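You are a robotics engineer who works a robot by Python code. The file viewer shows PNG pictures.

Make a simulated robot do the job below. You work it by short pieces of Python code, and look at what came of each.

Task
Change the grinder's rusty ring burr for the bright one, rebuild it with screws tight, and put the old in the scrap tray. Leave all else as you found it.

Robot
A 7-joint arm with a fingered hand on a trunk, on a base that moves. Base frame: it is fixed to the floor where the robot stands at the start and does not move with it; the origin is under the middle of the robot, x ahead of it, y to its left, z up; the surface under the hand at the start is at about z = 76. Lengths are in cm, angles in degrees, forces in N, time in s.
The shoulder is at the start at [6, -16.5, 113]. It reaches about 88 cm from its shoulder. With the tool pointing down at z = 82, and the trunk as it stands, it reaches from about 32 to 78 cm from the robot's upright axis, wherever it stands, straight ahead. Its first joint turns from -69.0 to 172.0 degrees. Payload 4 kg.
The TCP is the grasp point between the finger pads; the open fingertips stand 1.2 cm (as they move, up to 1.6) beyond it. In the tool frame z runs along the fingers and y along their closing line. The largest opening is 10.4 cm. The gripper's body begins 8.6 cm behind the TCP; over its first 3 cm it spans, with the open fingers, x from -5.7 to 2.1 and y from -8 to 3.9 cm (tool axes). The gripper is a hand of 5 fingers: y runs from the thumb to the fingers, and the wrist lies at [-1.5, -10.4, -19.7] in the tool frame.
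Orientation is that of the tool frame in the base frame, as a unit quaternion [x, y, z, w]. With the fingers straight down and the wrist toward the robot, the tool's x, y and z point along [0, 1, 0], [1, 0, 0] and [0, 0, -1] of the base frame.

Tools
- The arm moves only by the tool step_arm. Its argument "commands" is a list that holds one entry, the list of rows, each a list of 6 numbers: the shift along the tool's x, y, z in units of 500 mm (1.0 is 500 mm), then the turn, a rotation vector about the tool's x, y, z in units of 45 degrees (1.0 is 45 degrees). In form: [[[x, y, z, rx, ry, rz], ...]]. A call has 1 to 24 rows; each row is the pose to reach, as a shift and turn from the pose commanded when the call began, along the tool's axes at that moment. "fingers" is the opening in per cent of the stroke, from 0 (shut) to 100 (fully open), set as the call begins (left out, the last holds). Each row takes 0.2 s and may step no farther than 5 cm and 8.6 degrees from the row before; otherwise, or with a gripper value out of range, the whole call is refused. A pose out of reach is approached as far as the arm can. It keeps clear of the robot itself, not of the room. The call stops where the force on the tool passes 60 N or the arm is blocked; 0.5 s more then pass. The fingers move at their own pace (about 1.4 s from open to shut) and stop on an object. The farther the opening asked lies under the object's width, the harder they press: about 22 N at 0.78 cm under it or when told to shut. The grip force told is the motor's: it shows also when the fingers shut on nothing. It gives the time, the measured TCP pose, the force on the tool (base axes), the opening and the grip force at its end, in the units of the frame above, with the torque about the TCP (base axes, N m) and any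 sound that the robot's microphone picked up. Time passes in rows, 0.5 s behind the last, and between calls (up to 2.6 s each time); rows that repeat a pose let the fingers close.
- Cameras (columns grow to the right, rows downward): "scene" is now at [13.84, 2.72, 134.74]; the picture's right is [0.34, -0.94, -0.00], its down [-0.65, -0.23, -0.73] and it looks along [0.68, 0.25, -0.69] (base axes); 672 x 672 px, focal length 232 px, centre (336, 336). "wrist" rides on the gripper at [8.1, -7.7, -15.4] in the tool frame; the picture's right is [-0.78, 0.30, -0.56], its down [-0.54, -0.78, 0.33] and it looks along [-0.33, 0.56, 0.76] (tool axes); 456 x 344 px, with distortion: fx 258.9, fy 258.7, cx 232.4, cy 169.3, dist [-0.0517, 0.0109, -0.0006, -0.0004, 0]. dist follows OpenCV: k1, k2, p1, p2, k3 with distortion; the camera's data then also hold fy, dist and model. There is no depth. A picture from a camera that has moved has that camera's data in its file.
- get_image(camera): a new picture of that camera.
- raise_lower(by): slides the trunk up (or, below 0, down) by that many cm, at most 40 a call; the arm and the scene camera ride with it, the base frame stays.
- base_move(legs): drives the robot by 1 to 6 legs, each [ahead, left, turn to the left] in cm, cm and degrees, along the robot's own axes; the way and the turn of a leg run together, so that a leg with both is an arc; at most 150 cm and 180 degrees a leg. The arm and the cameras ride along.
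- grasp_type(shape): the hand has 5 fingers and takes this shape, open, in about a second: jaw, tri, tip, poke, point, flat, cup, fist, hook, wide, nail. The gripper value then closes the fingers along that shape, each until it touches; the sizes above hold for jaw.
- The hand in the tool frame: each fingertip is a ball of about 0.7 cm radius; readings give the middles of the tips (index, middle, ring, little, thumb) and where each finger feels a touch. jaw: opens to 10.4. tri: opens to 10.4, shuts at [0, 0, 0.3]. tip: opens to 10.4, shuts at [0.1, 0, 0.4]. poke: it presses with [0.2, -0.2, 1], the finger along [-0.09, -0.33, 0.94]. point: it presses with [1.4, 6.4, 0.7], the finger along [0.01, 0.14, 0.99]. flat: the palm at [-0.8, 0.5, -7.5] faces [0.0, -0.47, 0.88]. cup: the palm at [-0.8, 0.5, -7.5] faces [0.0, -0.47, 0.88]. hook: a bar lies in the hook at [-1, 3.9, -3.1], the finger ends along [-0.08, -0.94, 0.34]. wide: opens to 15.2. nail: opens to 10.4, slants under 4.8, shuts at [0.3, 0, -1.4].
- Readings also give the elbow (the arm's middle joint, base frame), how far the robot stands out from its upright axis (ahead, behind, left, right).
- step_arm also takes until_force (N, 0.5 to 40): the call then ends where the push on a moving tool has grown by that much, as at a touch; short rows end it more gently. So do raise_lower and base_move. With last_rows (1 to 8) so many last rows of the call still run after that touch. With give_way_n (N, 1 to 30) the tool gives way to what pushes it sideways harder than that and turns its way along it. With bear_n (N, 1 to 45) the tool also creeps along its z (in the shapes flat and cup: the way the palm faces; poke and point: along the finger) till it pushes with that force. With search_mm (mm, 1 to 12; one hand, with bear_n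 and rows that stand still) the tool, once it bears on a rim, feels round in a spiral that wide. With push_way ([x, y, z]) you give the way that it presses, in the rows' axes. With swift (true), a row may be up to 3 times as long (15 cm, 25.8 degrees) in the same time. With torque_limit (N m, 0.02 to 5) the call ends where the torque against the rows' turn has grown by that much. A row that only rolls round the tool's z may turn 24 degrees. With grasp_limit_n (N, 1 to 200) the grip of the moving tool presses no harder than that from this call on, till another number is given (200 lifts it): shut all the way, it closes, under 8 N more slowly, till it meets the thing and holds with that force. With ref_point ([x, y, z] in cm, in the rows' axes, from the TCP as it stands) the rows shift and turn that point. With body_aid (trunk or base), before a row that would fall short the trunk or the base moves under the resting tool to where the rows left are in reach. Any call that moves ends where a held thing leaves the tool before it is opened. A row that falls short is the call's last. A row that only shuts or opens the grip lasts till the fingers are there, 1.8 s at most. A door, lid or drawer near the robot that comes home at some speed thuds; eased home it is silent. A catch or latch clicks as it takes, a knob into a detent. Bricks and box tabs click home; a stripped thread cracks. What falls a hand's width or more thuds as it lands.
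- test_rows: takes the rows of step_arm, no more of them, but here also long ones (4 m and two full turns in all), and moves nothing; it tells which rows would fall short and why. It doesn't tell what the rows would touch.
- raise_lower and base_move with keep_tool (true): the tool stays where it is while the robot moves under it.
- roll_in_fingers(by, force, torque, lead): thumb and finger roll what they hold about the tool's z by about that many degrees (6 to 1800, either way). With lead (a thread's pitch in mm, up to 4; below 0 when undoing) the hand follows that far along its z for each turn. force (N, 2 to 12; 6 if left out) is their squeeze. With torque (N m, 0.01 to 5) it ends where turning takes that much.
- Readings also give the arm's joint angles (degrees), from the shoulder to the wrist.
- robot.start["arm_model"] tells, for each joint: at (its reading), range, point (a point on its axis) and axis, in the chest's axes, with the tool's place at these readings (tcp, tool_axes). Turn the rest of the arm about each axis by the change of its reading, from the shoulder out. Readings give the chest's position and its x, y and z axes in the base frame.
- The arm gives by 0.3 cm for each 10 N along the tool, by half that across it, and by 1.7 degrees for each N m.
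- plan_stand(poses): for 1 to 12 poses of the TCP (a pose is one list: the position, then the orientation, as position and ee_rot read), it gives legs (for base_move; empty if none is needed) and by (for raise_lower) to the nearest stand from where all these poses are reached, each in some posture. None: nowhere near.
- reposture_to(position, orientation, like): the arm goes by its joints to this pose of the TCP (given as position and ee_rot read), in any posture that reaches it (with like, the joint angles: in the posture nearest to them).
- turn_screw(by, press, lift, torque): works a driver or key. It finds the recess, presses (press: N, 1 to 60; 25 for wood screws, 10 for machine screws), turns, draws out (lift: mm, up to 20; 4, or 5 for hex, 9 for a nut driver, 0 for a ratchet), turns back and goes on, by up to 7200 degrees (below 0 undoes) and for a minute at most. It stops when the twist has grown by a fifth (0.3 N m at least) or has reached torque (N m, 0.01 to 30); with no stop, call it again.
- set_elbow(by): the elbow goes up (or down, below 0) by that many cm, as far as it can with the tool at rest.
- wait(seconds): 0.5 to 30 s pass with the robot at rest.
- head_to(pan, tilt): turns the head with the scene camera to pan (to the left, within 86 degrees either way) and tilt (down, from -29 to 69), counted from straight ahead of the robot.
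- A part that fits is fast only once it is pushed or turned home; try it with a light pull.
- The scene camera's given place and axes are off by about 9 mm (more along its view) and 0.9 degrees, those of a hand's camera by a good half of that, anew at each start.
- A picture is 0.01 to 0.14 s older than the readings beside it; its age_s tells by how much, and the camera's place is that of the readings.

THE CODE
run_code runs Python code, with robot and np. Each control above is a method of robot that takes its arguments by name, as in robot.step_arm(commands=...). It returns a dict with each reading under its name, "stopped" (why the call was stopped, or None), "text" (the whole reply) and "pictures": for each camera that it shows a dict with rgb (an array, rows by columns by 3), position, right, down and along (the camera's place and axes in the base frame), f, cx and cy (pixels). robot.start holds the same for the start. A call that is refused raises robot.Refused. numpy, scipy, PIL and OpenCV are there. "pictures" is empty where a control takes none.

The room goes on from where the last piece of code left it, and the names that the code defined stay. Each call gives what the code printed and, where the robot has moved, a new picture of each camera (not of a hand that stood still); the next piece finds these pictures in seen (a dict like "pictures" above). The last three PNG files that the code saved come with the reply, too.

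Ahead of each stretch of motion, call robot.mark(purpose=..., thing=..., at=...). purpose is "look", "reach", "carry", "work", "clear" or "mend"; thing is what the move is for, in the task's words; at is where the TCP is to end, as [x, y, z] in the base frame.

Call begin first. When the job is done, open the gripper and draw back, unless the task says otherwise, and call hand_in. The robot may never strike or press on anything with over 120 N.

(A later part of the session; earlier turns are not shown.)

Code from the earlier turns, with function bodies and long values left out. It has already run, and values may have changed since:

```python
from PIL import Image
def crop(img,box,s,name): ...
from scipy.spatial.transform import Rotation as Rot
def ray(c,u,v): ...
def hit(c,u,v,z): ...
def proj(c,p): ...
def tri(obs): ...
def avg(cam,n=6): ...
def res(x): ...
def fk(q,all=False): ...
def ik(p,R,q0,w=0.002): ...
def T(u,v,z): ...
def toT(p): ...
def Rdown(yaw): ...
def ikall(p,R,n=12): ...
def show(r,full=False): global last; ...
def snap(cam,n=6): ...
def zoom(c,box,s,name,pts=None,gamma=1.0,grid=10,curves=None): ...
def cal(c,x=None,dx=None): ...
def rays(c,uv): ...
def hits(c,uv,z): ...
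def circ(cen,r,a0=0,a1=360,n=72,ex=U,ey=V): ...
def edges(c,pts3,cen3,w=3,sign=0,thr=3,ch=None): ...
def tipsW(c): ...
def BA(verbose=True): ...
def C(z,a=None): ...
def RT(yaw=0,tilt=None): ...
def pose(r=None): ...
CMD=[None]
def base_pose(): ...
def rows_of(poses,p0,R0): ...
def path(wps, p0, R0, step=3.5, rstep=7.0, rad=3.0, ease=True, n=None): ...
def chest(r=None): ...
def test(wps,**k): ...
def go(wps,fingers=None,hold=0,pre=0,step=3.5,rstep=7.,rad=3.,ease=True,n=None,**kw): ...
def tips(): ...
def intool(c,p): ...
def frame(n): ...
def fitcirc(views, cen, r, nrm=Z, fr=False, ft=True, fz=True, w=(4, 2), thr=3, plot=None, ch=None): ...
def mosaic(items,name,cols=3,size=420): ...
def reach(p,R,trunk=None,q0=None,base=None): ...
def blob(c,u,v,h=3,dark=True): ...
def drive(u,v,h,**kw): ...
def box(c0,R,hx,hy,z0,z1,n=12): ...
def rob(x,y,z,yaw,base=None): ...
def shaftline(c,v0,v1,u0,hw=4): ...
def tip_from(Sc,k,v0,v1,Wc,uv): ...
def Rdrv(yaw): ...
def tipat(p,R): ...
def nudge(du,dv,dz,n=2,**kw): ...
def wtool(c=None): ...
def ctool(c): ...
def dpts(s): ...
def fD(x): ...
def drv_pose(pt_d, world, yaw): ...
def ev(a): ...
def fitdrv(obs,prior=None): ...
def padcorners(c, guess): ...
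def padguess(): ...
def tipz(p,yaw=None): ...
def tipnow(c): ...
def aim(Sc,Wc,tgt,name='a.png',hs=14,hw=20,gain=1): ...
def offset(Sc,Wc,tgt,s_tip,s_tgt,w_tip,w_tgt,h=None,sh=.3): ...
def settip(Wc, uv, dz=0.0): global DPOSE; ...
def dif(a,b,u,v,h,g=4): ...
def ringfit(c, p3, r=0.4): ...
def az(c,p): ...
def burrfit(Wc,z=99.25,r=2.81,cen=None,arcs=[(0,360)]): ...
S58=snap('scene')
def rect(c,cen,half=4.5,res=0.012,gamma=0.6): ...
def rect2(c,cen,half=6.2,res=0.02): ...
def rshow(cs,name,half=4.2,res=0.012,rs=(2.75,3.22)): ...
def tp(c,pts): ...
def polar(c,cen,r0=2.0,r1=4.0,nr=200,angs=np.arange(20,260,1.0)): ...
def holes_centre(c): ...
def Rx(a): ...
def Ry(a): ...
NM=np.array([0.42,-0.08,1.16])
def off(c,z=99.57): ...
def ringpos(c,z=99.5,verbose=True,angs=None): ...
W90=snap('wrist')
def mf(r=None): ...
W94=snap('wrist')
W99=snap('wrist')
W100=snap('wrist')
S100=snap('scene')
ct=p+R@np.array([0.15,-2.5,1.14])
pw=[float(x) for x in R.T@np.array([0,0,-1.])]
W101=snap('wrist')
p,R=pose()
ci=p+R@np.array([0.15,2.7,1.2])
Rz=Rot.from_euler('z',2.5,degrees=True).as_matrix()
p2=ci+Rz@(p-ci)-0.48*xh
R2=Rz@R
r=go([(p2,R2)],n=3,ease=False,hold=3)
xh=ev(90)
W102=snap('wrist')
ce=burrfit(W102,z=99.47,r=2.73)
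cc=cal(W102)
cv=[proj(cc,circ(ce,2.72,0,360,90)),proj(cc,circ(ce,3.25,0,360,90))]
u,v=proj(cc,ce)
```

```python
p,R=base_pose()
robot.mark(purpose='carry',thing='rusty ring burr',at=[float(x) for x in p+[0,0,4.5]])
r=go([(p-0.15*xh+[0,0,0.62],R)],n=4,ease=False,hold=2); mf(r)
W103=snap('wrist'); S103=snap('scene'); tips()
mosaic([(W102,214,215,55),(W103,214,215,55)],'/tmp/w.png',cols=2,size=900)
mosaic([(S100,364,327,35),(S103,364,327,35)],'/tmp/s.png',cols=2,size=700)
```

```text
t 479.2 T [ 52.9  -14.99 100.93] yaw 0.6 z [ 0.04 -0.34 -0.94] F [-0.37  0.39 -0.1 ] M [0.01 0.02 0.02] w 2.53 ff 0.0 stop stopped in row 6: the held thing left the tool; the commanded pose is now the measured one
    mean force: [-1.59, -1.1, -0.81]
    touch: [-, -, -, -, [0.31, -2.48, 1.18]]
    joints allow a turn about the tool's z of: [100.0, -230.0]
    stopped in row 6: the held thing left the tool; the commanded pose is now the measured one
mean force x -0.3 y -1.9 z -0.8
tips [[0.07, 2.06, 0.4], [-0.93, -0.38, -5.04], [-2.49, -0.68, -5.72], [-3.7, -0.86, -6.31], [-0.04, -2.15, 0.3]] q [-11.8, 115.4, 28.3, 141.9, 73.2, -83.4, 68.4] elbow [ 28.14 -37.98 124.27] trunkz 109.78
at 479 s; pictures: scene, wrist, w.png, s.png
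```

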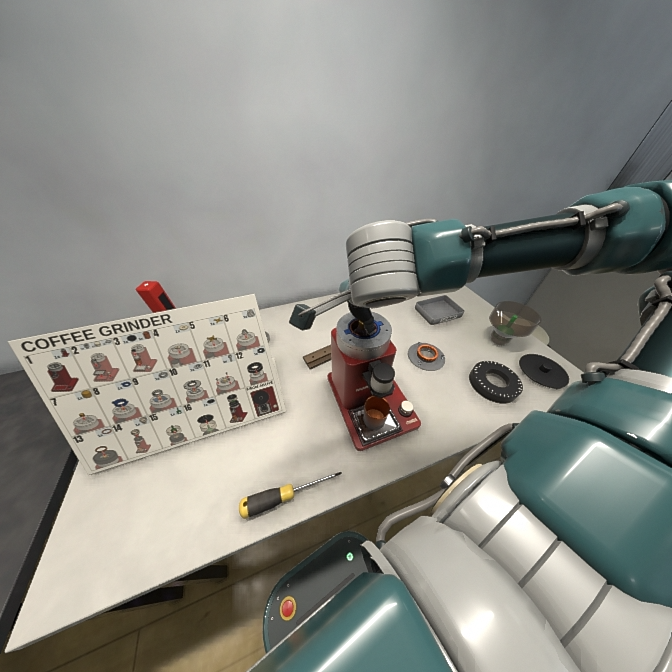

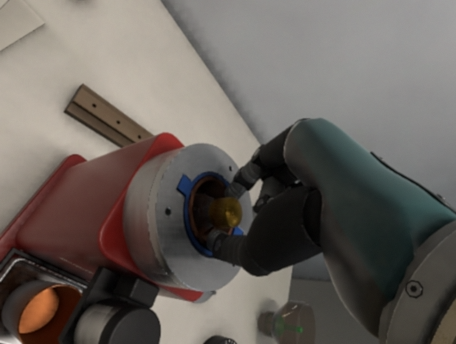

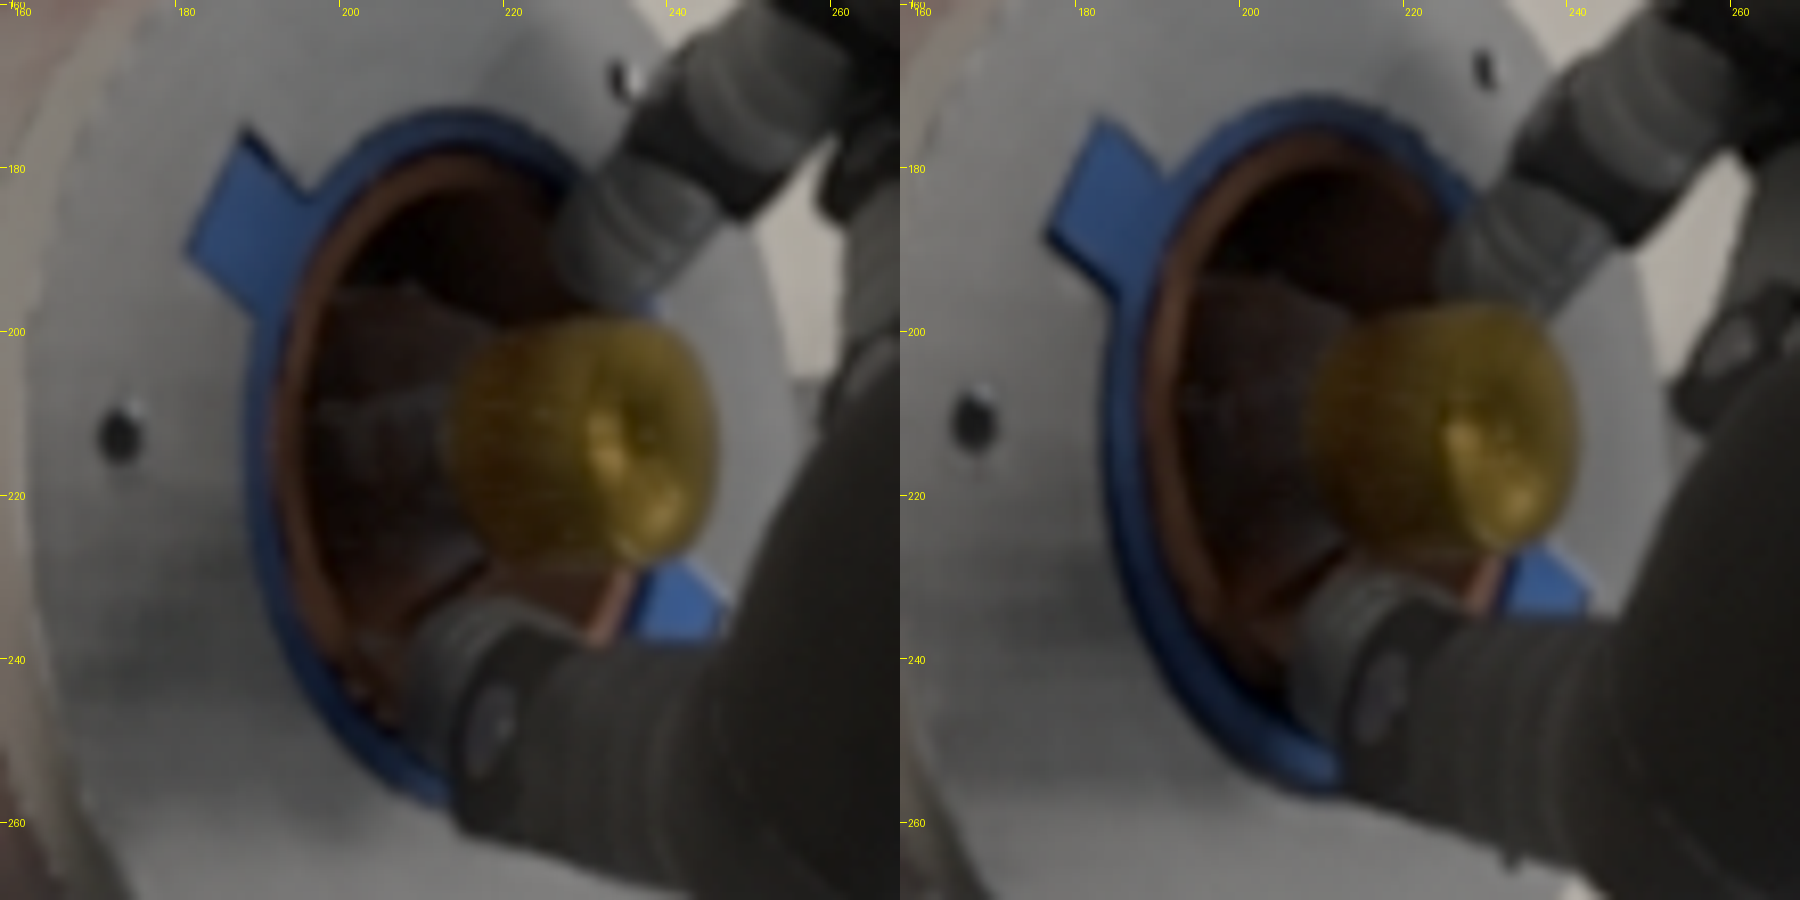

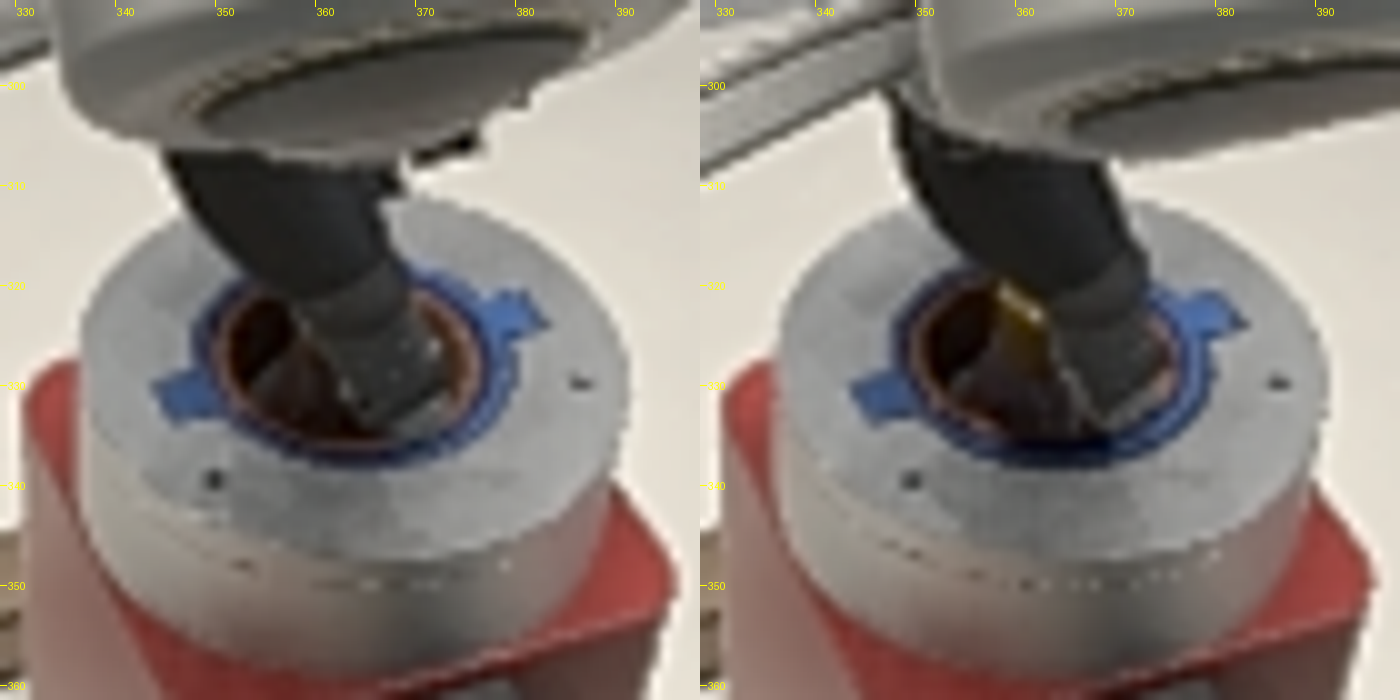

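```python
def ringc(c,z=99.47,cen=None):
    # carrier centre from the blue rim's outer and inner edges, and burr centre
    cb=burrfit(c,z=z,r=2.73,cen=cen)
    ch_,_,_=fitcirc([(c,[(0,360)],0)],np.array([cb[0],cb[1],z]),3.26,ft=False,fz=False,ch=[-1,0,1],w=(3,1.5))
    return cb,ch_
cb,ch_=ringc(W103); d=off(W103,99.47)
Image.fromarray(np.hstack([rect(c,burrfit(c,z=99.47,r=2.73),4.6,0.012,0.55) for c in (W102,W103)])).save('/tmp/w.png')
```

```text
circle [ 53.14 -14.64  99.47] tilt [-0. -0.] r 2.73 n [50] med res 0.22
circle [ 53.09 -14.86  99.47] tilt [0. 0.] r 3.26 n [51] med res 0.28
circle [ 53.14 -14.64  99.47] tilt [-0. -0.] r 2.73 n [50] med res 0.22
index corner x -0.38 y 2.20 z 99.75 | thumb corner x -0.55 y -2.58 z 99.64
circle [ 53.01 -14.72  99.47] tilt [0. 0.] r 2.73 n [35] med res 0.15
circle [ 53.14 -14.64  99.47] tilt [-0. -0.] r 2.73 n [50] med res 0.22
at 479 s; pictures: w.png
```

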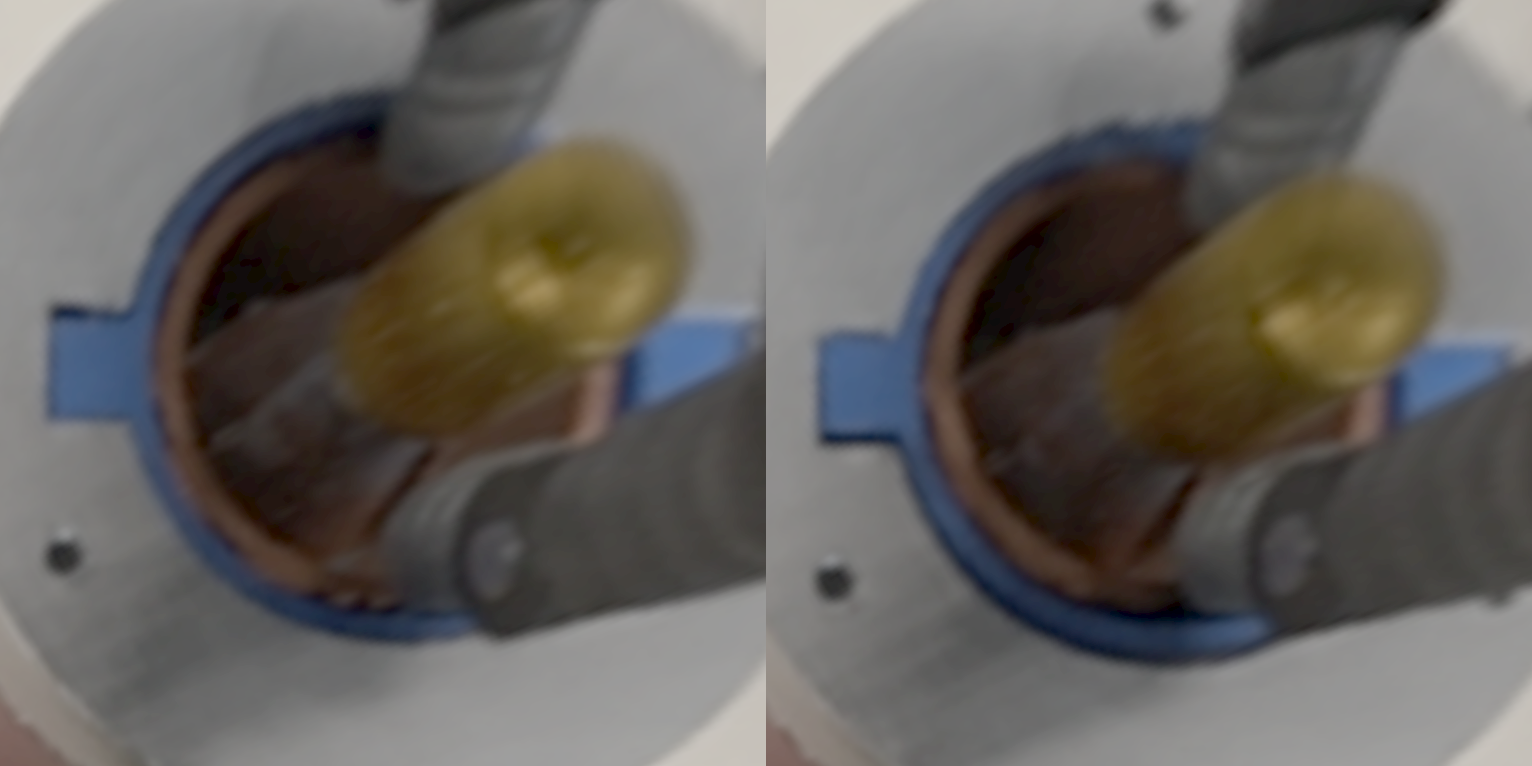

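```python
CMD[0]=None; p,R=pose()
cen_t=cb+W103['R']@np.array([0.1,-0.14,0])
xh=ev(80); yh=ev(-10)
RB3=RT(-10)@Ry(-20)@Rx(-0.8)
tg=cen_t-0.13*yh+0.05*xh-RB3@NM; tg[2]=p[2]+0.1
robot.mark(purpose='mend',thing='rusty ring burr',at=[float(x) for x in tg-[0,0,0.5]])
go([(tg,RB3)],n=3,hold=1,fingers=32)
W104=snap('wrist'); tips(); d=off(W104,99.47)
Image.fromarray(np.hstack([rect(c,burrfit(c,z=99.47,r=2.73),4.6,0.012,0.55) for c in (W100,W104)])).save('/tmp/w.png')
```

```text
t 480.5 T [ 52.86 -14.46 101.03] yaw -9.8 z [-0.05 -0.34 -0.94] F [-0.62 -0.15  0.  ] M [0.   0.03 0.02] w 3.46 ff 0.0 stop None
    joints allow a turn about the tool's z of: [90.0, -220.0]
tips [[-0.02, 2.36, 0.41], [-0.82, -0.37, -4.81], [-2.49, -0.67, -5.48], [-3.63, -0.79, -6.22], [-0.03, -2.41, 0.3]] q [-16.3, 123.5, 31.0, 138.8, 78.7, -85.8, 79.3] elbow [ 30.1  -35.04 128.28] trunkz 109.74
circle [ 53.06 -14.77  99.47] tilt [-0.  0.] r 2.73 n [44] med res 0.30
index corner x 0.14 y 2.47 z 99.82 | thumb corner x 0.11 y -2.87 z 99.79
circle [ 53.13 -14.69  99.47] tilt [-0.  0.] r 2.73 n [42] med res 0.27
circle [ 53.06 -14.77  99.47] tilt [-0.  0.] r 2.73 n [44] med res 0.30
at 480 s; pictures: scene, wrist, w.png
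```

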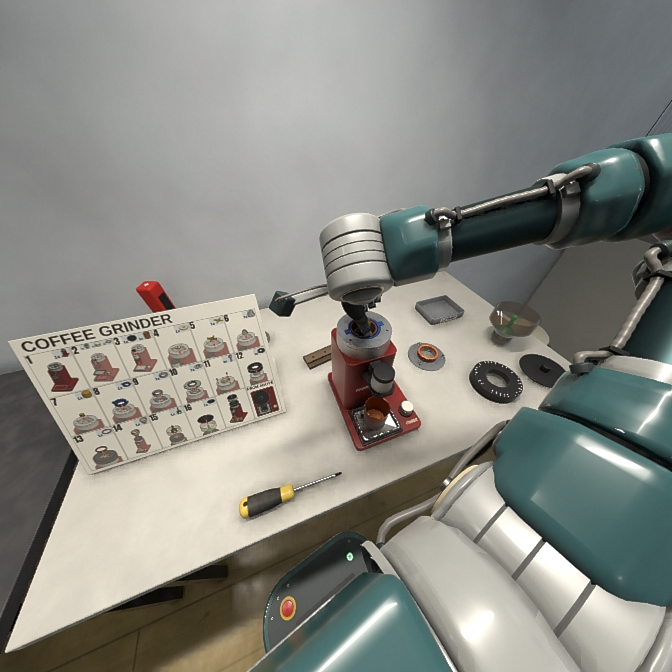

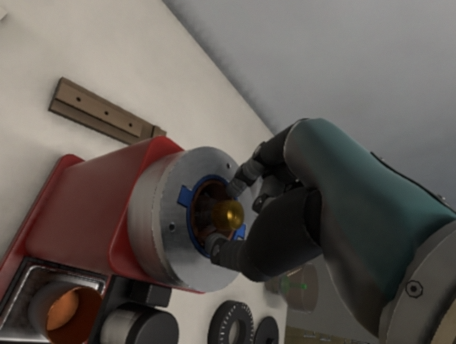

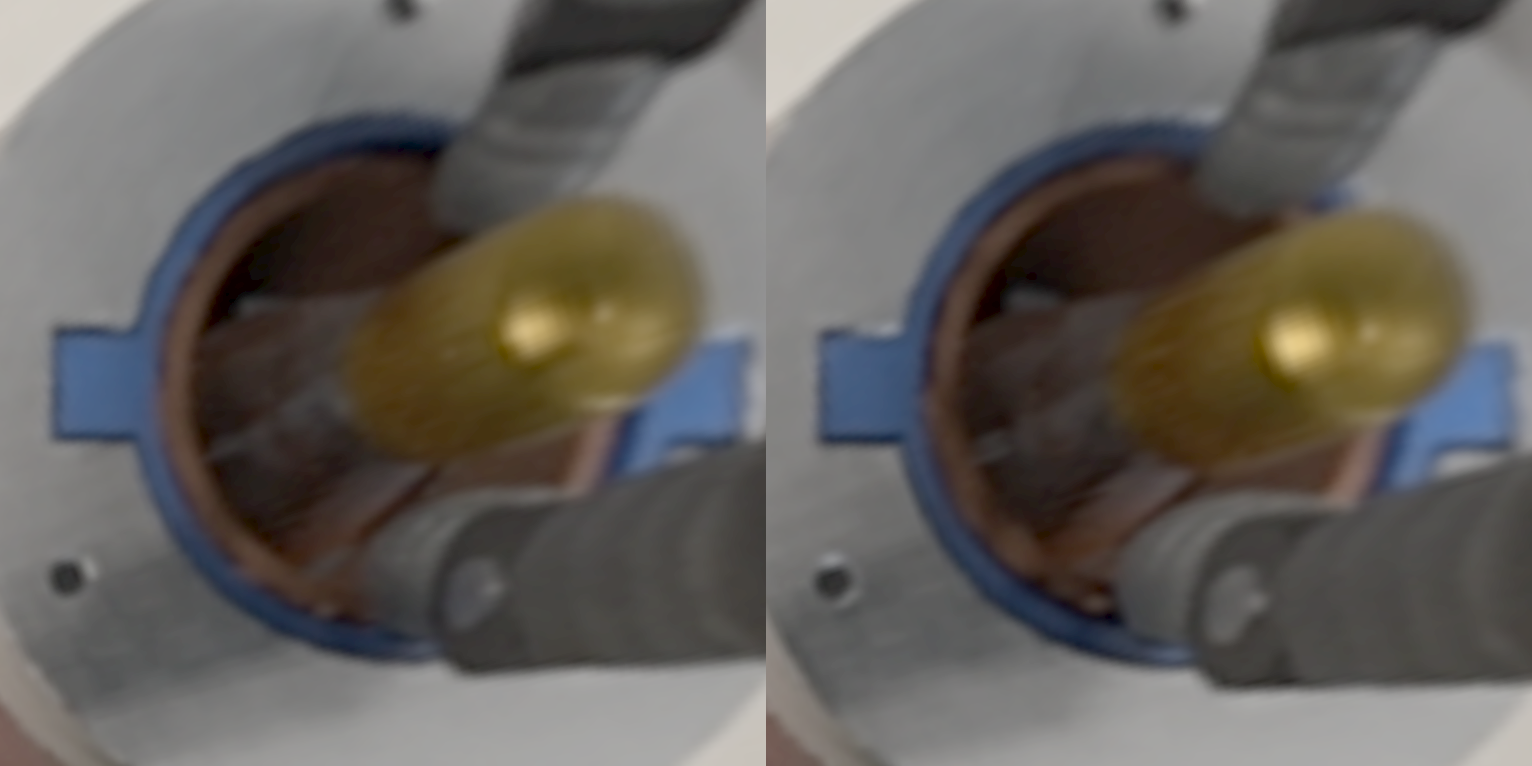

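```python
p,R=base_pose()
pw=[float(x) for x in R.T@np.array([0,0,-1.])]
robot.mark(purpose='reach',thing='rusty ring burr',at=[float(x) for x in p-[0,0,0.5]])
go([(p+0.16*yh-[0,0,0.2],R)],n=2)
r=go([],hold=6,bear_n=12,push_way=pw); mf(r); tips()
W105=snap('wrist'); d=off(W105,99.47)
r=go([],hold=5,bear_n=14,push_way=pw,fingers=38); mf(r); tips()
W106=snap('wrist'); d=off(W106,99.47)
Image.fromarray(np.hstack([rect(c,burrfit(c,z=99.47,r=2.73),4.6,0.012,0.55) for c in (W105,W106)])).save('/tmp/w.png')
```

```text
t 481.0 T [ 53.22 -14.48 100.88] yaw -9.8 z [-0.04 -0.34 -0.94] F [-0.25 -0.99  0.  ] M [-0.03 -0.02  0.01] w 3.46 ff 0.0 stop None
    joints allow a turn about the tool's z of: [90.0, -220.0]
t 482.7 T [ 53.06 -14.36 100.39] yaw -9.8 z [-0.04 -0.34 -0.94] F [-4.98  0.47 13.5 ] M [ 0.    0.22 -0.1 ] w 2.98 ff 0.1 stop None
    mean force: [-2.69, 0.16, 9.25]
    touch: [[0.29, 2.43, 0.66], -, -, -, [0.03, -2.65, 0.98]]
    joints allow a turn about the tool's z of: [90.0, -220.0]
mean force x 0.9 y -2.6 z 9.2
tips [[-0.07, 1.92, 0.32], [-0.95, -0.37, -4.68], [-2.48, -0.75, -5.51], [-3.63, -0.79, -6.22], [-0.07, -2.32, 0.29]] q [-17.6, 123.9, 30.6, 138.7, 77.5, -85.1, 80.2] elbow [ 30.48 -35.01 128.16] trunkz 109.81
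circle [ 52.96 -14.68  99.47] tilt [-0.  0.] r 2.73 n [34] med res 0.21
index corner x 0.18 y 2.32 z 99.28 | thumb corner x 0.13 y -2.49 z 99.17
t 484.6 T [ 52.97 -14.37 100.48] yaw -9.9 z [-0.04 -0.34 -0.94] F [-5.36 -0.57 14.5 ] M [ 0.02  0.08 -0.01] w 3.5 ff 0.0 stop None
    mean force: [-3.71, -3.36, 15.03]
    touch: [[0.31, 2.59, 1.04], -, -, -, [0.39, -2.82, 0.8]]
    joints allow a turn about the tool's z of: [90.0, -220.0]
mean force x -2.3 y -4.5 z 15.0
tips [[-0.06, 2.3, 0.39], [-0.85, -0.5, -4.63], [-2.48, -0.75, -5.51], [-3.63, -0.79, -6.22], [-0.01, -2.23, 0.22]] q [-17.3, 123.8, 30.6, 138.7, 77.4, -85.2, 80.0] elbow [ 30.45 -35.4  127.84] trunkz 109.8
circle [ 53.29 -14.81  99.47] tilt [-0.  0.] r 2.73 n [41] med res 0.17
index corner x 0.19 y 2.27 z 99.32 | thumb corner x 0.25 y -2.83 z 99.29
circle [ 52.96 -14.68  99.47] tilt [-0.  0.] r 2.73 n [34] med res 0.21
circle [ 53.29 -14.81  99.47] tilt [-0.  0.] r 2.73 n [41] med res 0.17
at 485 s; pictures: scene, wrist, w.png
```

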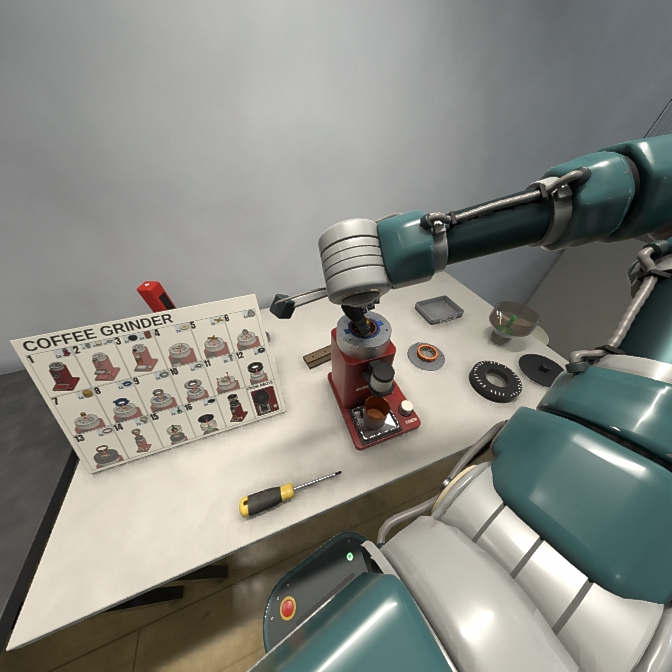

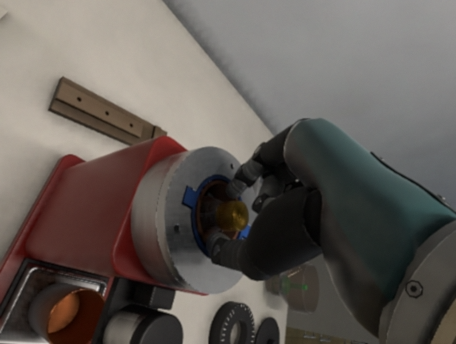

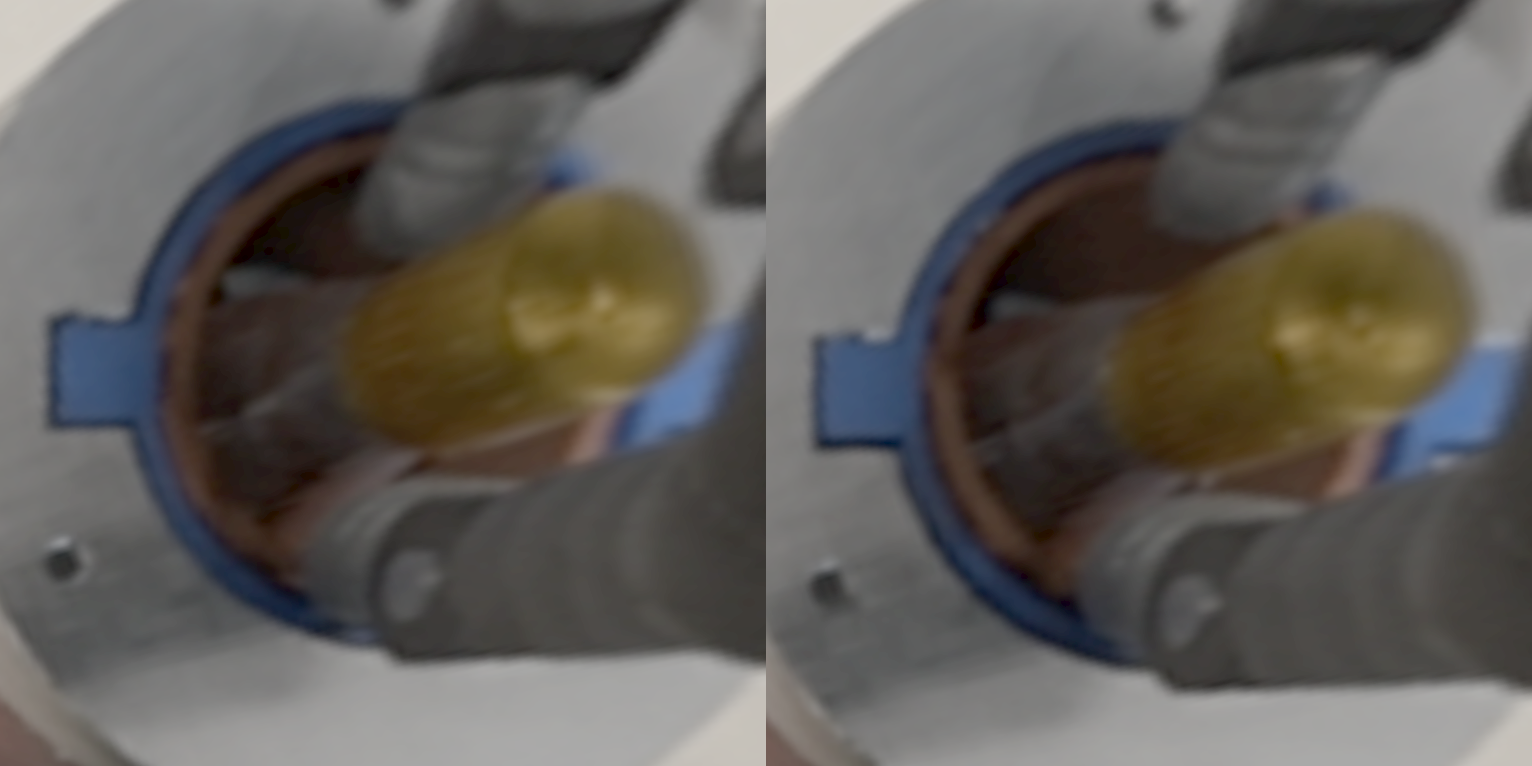

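```python
CMD[0]=None; p,R=pose()
xh=ev(50); yh=ev(-40)
RB1=RT(-40)@Ry(-20)@Rx(-1.0)
tg=T(51.9,-16.28,101.0)
robot.mark(purpose='mend',thing='rusty ring burr',at=[float(x) for x in tg-[0,0,0.35]])
go([(p+[0,0,1.1],R)],n=2,ease=False,fingers=31)
p,R=pose(); CMD[0]=None
go([(tg,RB1)],n=6,hold=1,fingers=23,grasp_limit_n=7)
W107=snap('wrist'); tips(); d=off(W107,99.47)
Image.fromarray(np.hstack([rect(c,burrfit(c,z=99.47,r=2.73),4.6,0.012,0.6) for c in (W94,W107)])).save('/tmp/w.png')
```

```text
t 485.7 T [ 53.03 -14.48 100.76] yaw -9.8 z [-0.04 -0.34 -0.94] F [-0.4   0.08  0.5 ] M [ 0.02 -0.01  0.02] w 2.9 ff 0.0 stop stopped in row 2: the held thing left the tool; the commanded pose is now the measured one
    joints allow a turn about the tool's z of: [90.0, -220.0]
    stopped in row 2: the held thing left the tool; the commanded pose is now the measured one
t 487.5 T [ 51.98 -16.2  101.2 ] yaw -39.8 z [-0.21 -0.27 -0.94] F [ 0.72 -0.12  0.2 ] M [-0.01  0.    0.  ] w 2.23 ff 0.0 stop None
    joints allow a turn about the tool's z of: [70.0, -230.0]
tips [[0.04, 1.83, 0.44], [-0.9, -0.45, -4.73], [-2.37, -0.71, -5.67], [-3.63, -0.78, -6.1], [0.06, -1.93, 0.24]] q [-20.4, 132.9, 30.5, 131.5, 91.2, -95.2, 102.2] elbow [ 32.02 -31.15 131.44] trunkz 109.86
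circle [ 53.27 -14.74  99.47] tilt [-0.  0.] r 2.73 n [57] med res 0.26
index corner x -2.04 y 2.14 z 99.93 | thumb corner x -2.01 y -2.19 z 100.00
circle [ 53.13 -14.88  99.47] tilt [-0.  0.] r 2.73 n [47] med res 0.17
circle [ 53.27 -14.74  99.47] tilt [-0.  0.] r 2.73 n [57] med res 0.26
at 487 s; pictures: scene, wrist, w.png
```

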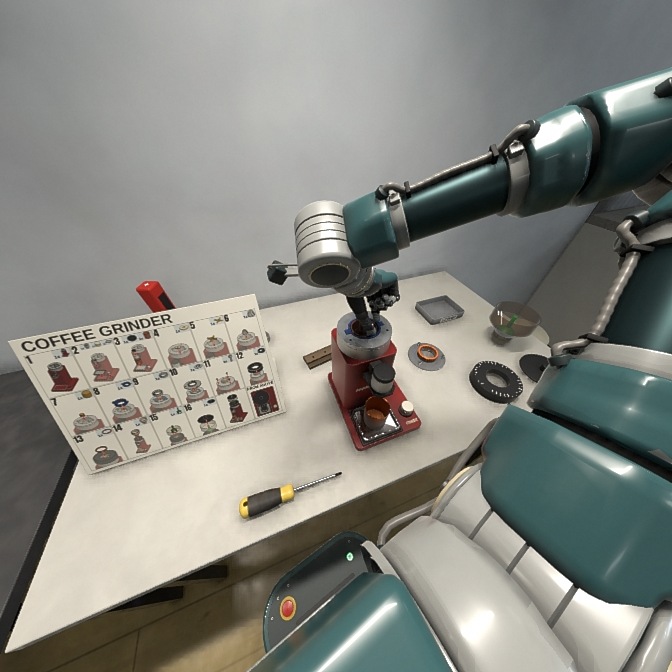

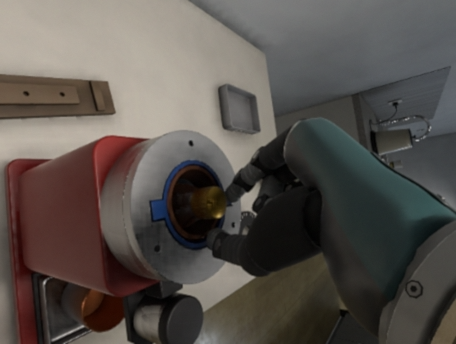

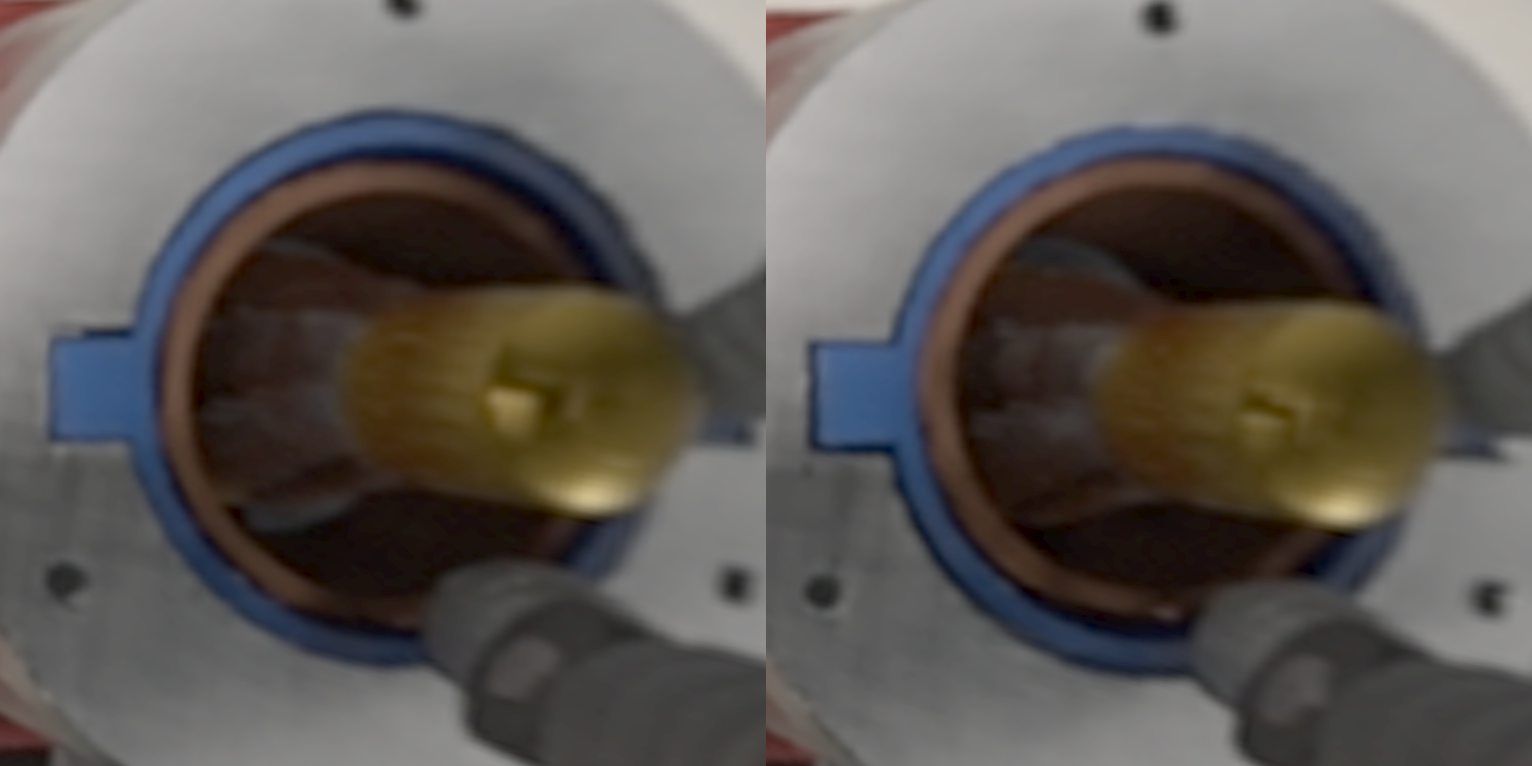

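```python
p,R=base_pose()
pw=[float(x) for x in R.T@np.array([0,0,-1.])]
robot.mark(purpose='reach',thing='rusty ring burr',at=[float(x) for x in p+1.9*xh-[0,0,0.6]])
go([(p-[0,0,0.35]-0.03*xh,R)],n=2)
go([],hold=4,bear_n=5,push_way=pw); tips()
p,R=pose()
r=go([(p+1.85*xh,R)],n=12,ease=False,hold=2,bear_n=4.5,push_way=pw); mf(r)
W108=snap('wrist'); tips(); d=off(W108,99.47)
Image.fromarray(np.hstack([rect(c,burrfit(c,z=99.47,r=2.73),4.6,0.012,0.6) for c in (W90,W108)])).save('/tmp/w.png')
```

```text
t 488.3 T [ 51.9  -16.36 100.8 ] yaw -39.7 z [-0.21 -0.27 -0.94] F [0.27 0.1  2.4 ] M [-0.01 -0.04 -0.02] w 2.47 ff 0.0 stop None
    touch: [[0.3, 2.07, 1.21], -, -, -, [0.14, -2.27, 1.18]]
    joints allow a turn about the tool's z of: [70.0, -240.0]
t 489.6 T [ 51.99 -16.12 100.65] yaw -39.6 z [-0.2  -0.27 -0.94] F [0.53 2.29 5.1 ] M [-0.01 -0.04 -0.01] w 2.18 ff 0.0 stop None
    mean force: [-0.36, 0.76, 2.41]
    touch: [[-0.17, 1.82, 1.27], -, -, -, [-0.05, -2.28, 1.24]]
    joints allow a turn about the tool's z of: [70.0, -240.0]
tips [[0.05, 1.72, 0.43], [-0.99, -0.33, -4.7], [-2.5, -0.66, -5.52], [-3.6, -0.79, -6.29], [0.06, -1.93, 0.24]] q [-21.1, 132.9, 30.1, 131.8, 90.3, -94.6, 103.0] elbow [ 32.44 -31.36 131.41] trunkz 109.75
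t 492.9 T [ 52.6  -15.26 100.61] yaw -40.0 z [-0.21 -0.28 -0.94] F [-7.3 -9.6  2.9] M [-0.14  0.05 -0.08] w 2.79 ff 6.9 stop None
    mean force: [-2.56, -12.05, 3.3]
    touch: [[0.2, 2.47, 1.21], -, -, -, [-0.17, -2.41, 1.15]]
    joints allow a turn about the tool's z of: [60.0, -230.0]
mean force x -12.3 y 0.6 z 3.3
tips [[-0.11, 2.31, 0.37], [-1.03, -0.28, -5.81], [-2.46, -0.51, -6.5], [-3.56, -0.61, -6.9], [-0.45, -2.05, 0.28]] q [-24.1, 136.3, 31.8, 129.5, 91.8, -93.9, 104.0] elbow [ 33.83 -29.26 132.25] trunkz 109.81
circle [ 53.21 -14.65  99.47] tilt [-0.  0.] r 2.73 n [32] med res 0.23
index corner x -1.09 y 2.59 z 99.47 | thumb corner x -1.42 y -2.34 z 99.54
circle [ 53.19 -14.77  99.47] tilt [-0.  0.] r 2.73 n [44] med res 0.20
circle [ 53.21 -14.65  99.47] tilt [-0.  0.] r 2.73 n [32] med res 0.23
at 493 s; pictures: scene, wrist, w.png
```

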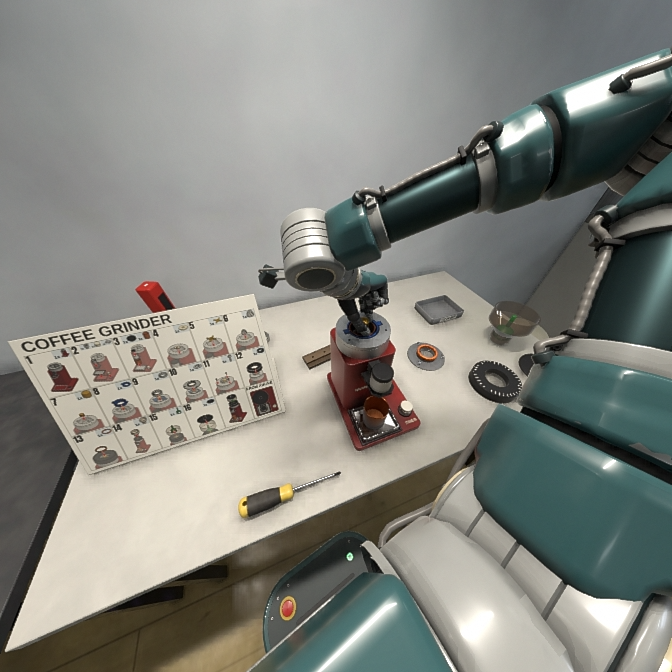

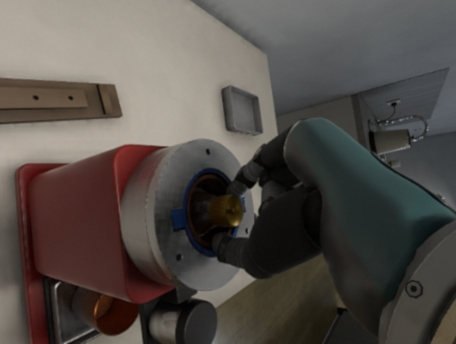

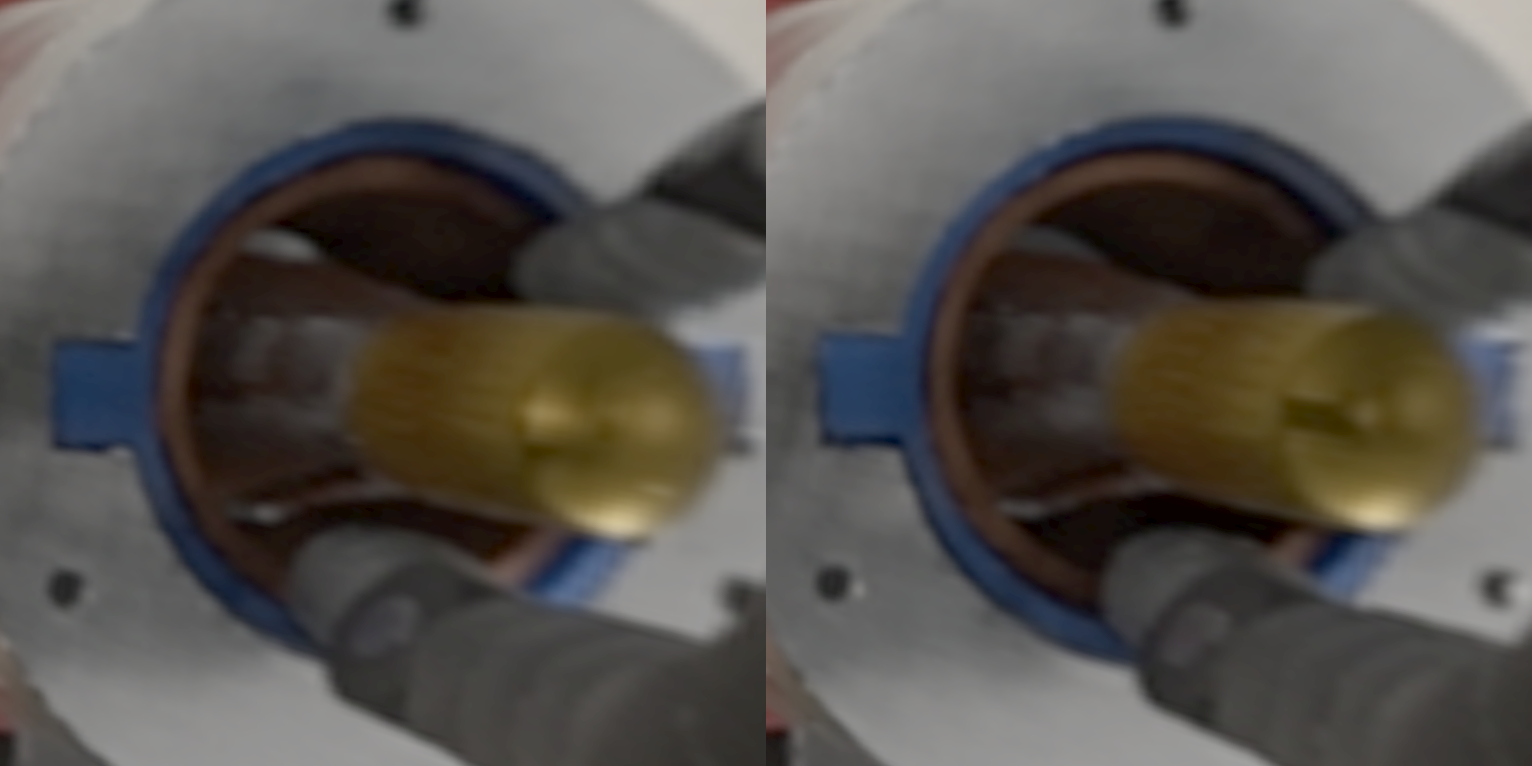

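```python
CMD[0]=None
r=go([],hold=6,bear_n=4.5,push_way=pw,grasp_limit_n=3); mf(r)
W109=snap('wrist'); tips(); d=off(W109,99.47)
Image.fromarray(np.hstack([rect(c,burrfit(c,z=99.47,r=2.73),4.6,0.012,0.6) for c in (W90,W109)])).save('/tmp/w.png')
```

```text
t 494.2 T [ 52.98 -14.9  100.58] yaw -39.5 z [-0.21 -0.28 -0.94] F [-4.1  -2.82  5.9 ] M [-0.12  0.01  0.04] w 2.81 ff 2.7 stop None
    mean force: [-2.2, -7.82, 4.15]
    touch: [[-0.01, 2.37, 1.15], -, -, -, [-0.2, -2.56, 1.07]]
    joints allow a turn about the tool's z of: [60.0, -230.0]
mean force x -8.1 y -0.1 z 4.2
tips [[-0.11, 2.31, 0.37], [-0.9, -0.47, -5.37], [-2.49, -0.68, -6.22], [-3.74, -0.7, -6.68], [-0.5, -2.34, 0.29]] q [-24.2, 136.1, 31.8, 129.4, 91.5, -93.5, 103.8] elbow [ 33.76 -29.25 132.1 ] trunkz 109.81
circle [ 53.13 -14.6   99.47] tilt [-0.  0.] r 2.73 n [31] med res 0.25
index corner x -0.52 y 2.75 z 99.44 | thumb corner x -0.95 y -2.47 z 99.51
circle [ 53.19 -14.77  99.47] tilt [-0.  0.] r 2.73 n [44] med res 0.20
circle [ 53.13 -14.6   99.47] tilt [-0.  0.] r 2.73 n [31] med res 0.25
at 494 s; pictures: scene, wrist, w.png
```

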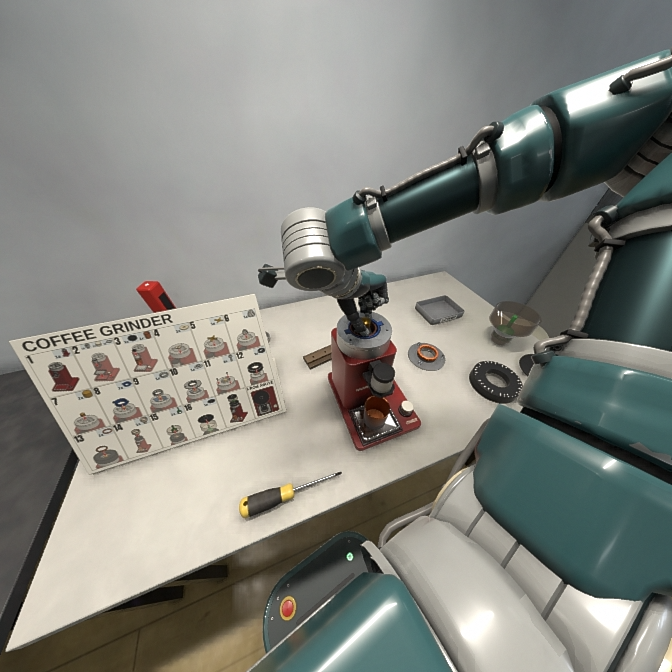

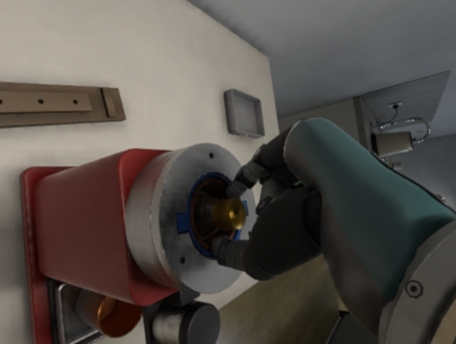

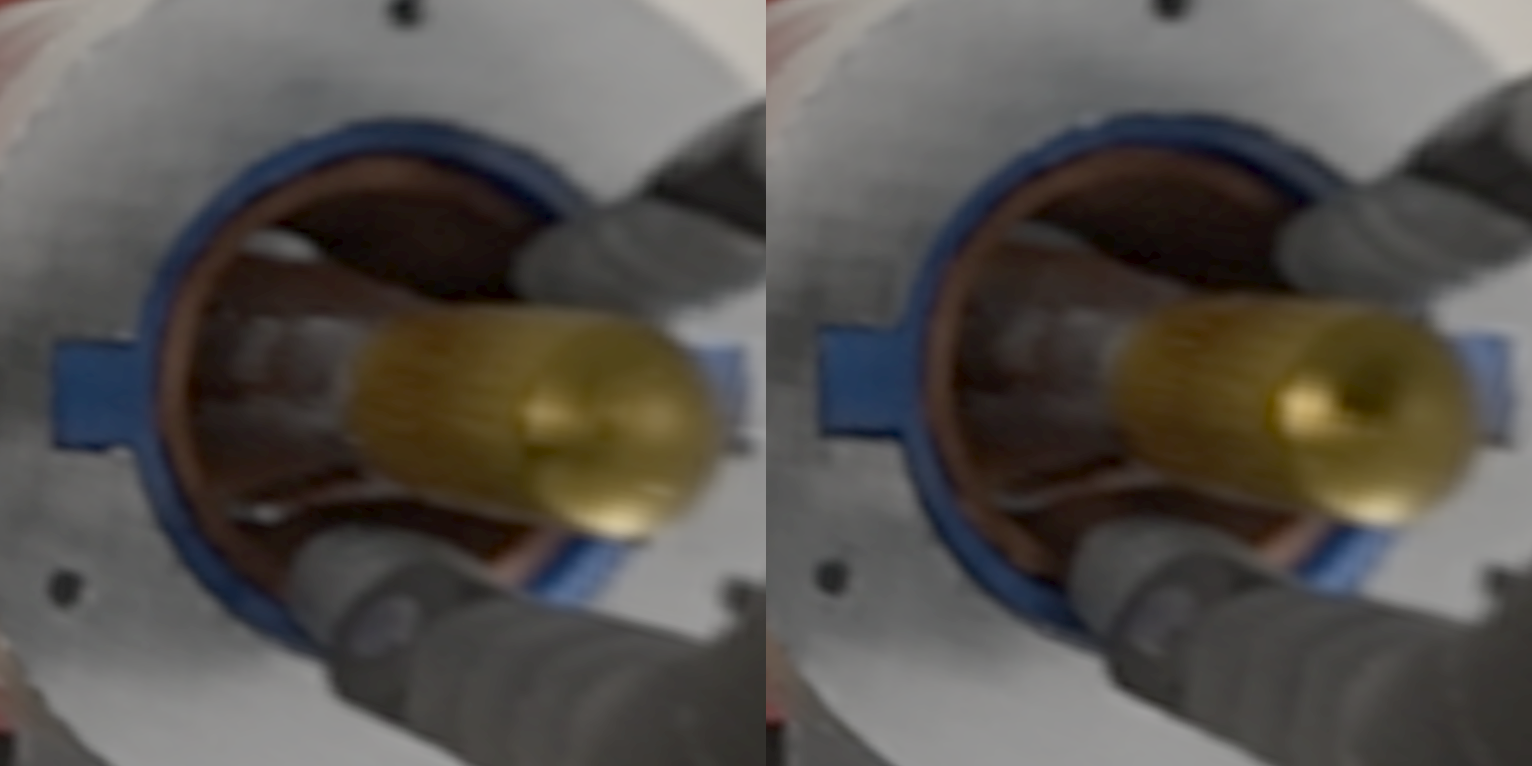

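```python
p,R=pose(); CMD[0]=None
r=go([(p+0.4*xh,R)],n=4,ease=False,hold=3,bear_n=5,push_way=pw); mf(r)
W110=snap('wrist'); tips(); d=off(W110,99.47)
Image.fromarray(np.hstack([rect(c,burrfit(c,z=99.47,r=2.73),4.6,0.012,0.6) for c in (W109,W110)])).save('/tmp/w.png')
```

```text
t 495.8 T [ 53.17 -14.77 100.39] yaw -39.5 z [-0.21 -0.28 -0.94] F [-4.76 -5.16  5.1 ] M [-0.09  0.01  0.04] w 2.78 ff 3.1 stop None
    mean force: [-2.65, -6.53, 4.48]
    touch: [[-0.01, 2.4, 1.16], -, -, -, [-0.25, -2.72, 1.08]]
    joints allow a turn about the tool's z of: [60.0, -230.0]
mean force x -7.0 y -0.9 z 4.5
tips [[-0.15, 2.22, 0.55], [-0.9, -0.47, -5.37], [-2.49, -0.68, -6.22], [-3.74, -0.7, -6.68], [-0.58, -2.39, 0.29]] q [-24.8, 136.8, 32.1, 128.8, 91.7, -93.2, 103.9] elbow [ 34.18 -29.38 132.3 ] trunkz 109.87
circle [ 53.18 -14.83  99.47] tilt [-0.  0.] r 2.73 n [42] med res 0.13
index corner x -0.26 y 2.53 z 99.09 | thumb corner x -0.66 y -2.65 z 99.35
circle [ 53.13 -14.6   99.47] tilt [-0.  0.] r 2.73 n [31] med res 0.25
circle [ 53.18 -14.83  99.47] tilt [-0.  0.] r 2.73 n [42] med res 0.13
at 496 s; pictures: scene, wrist, w.png
```

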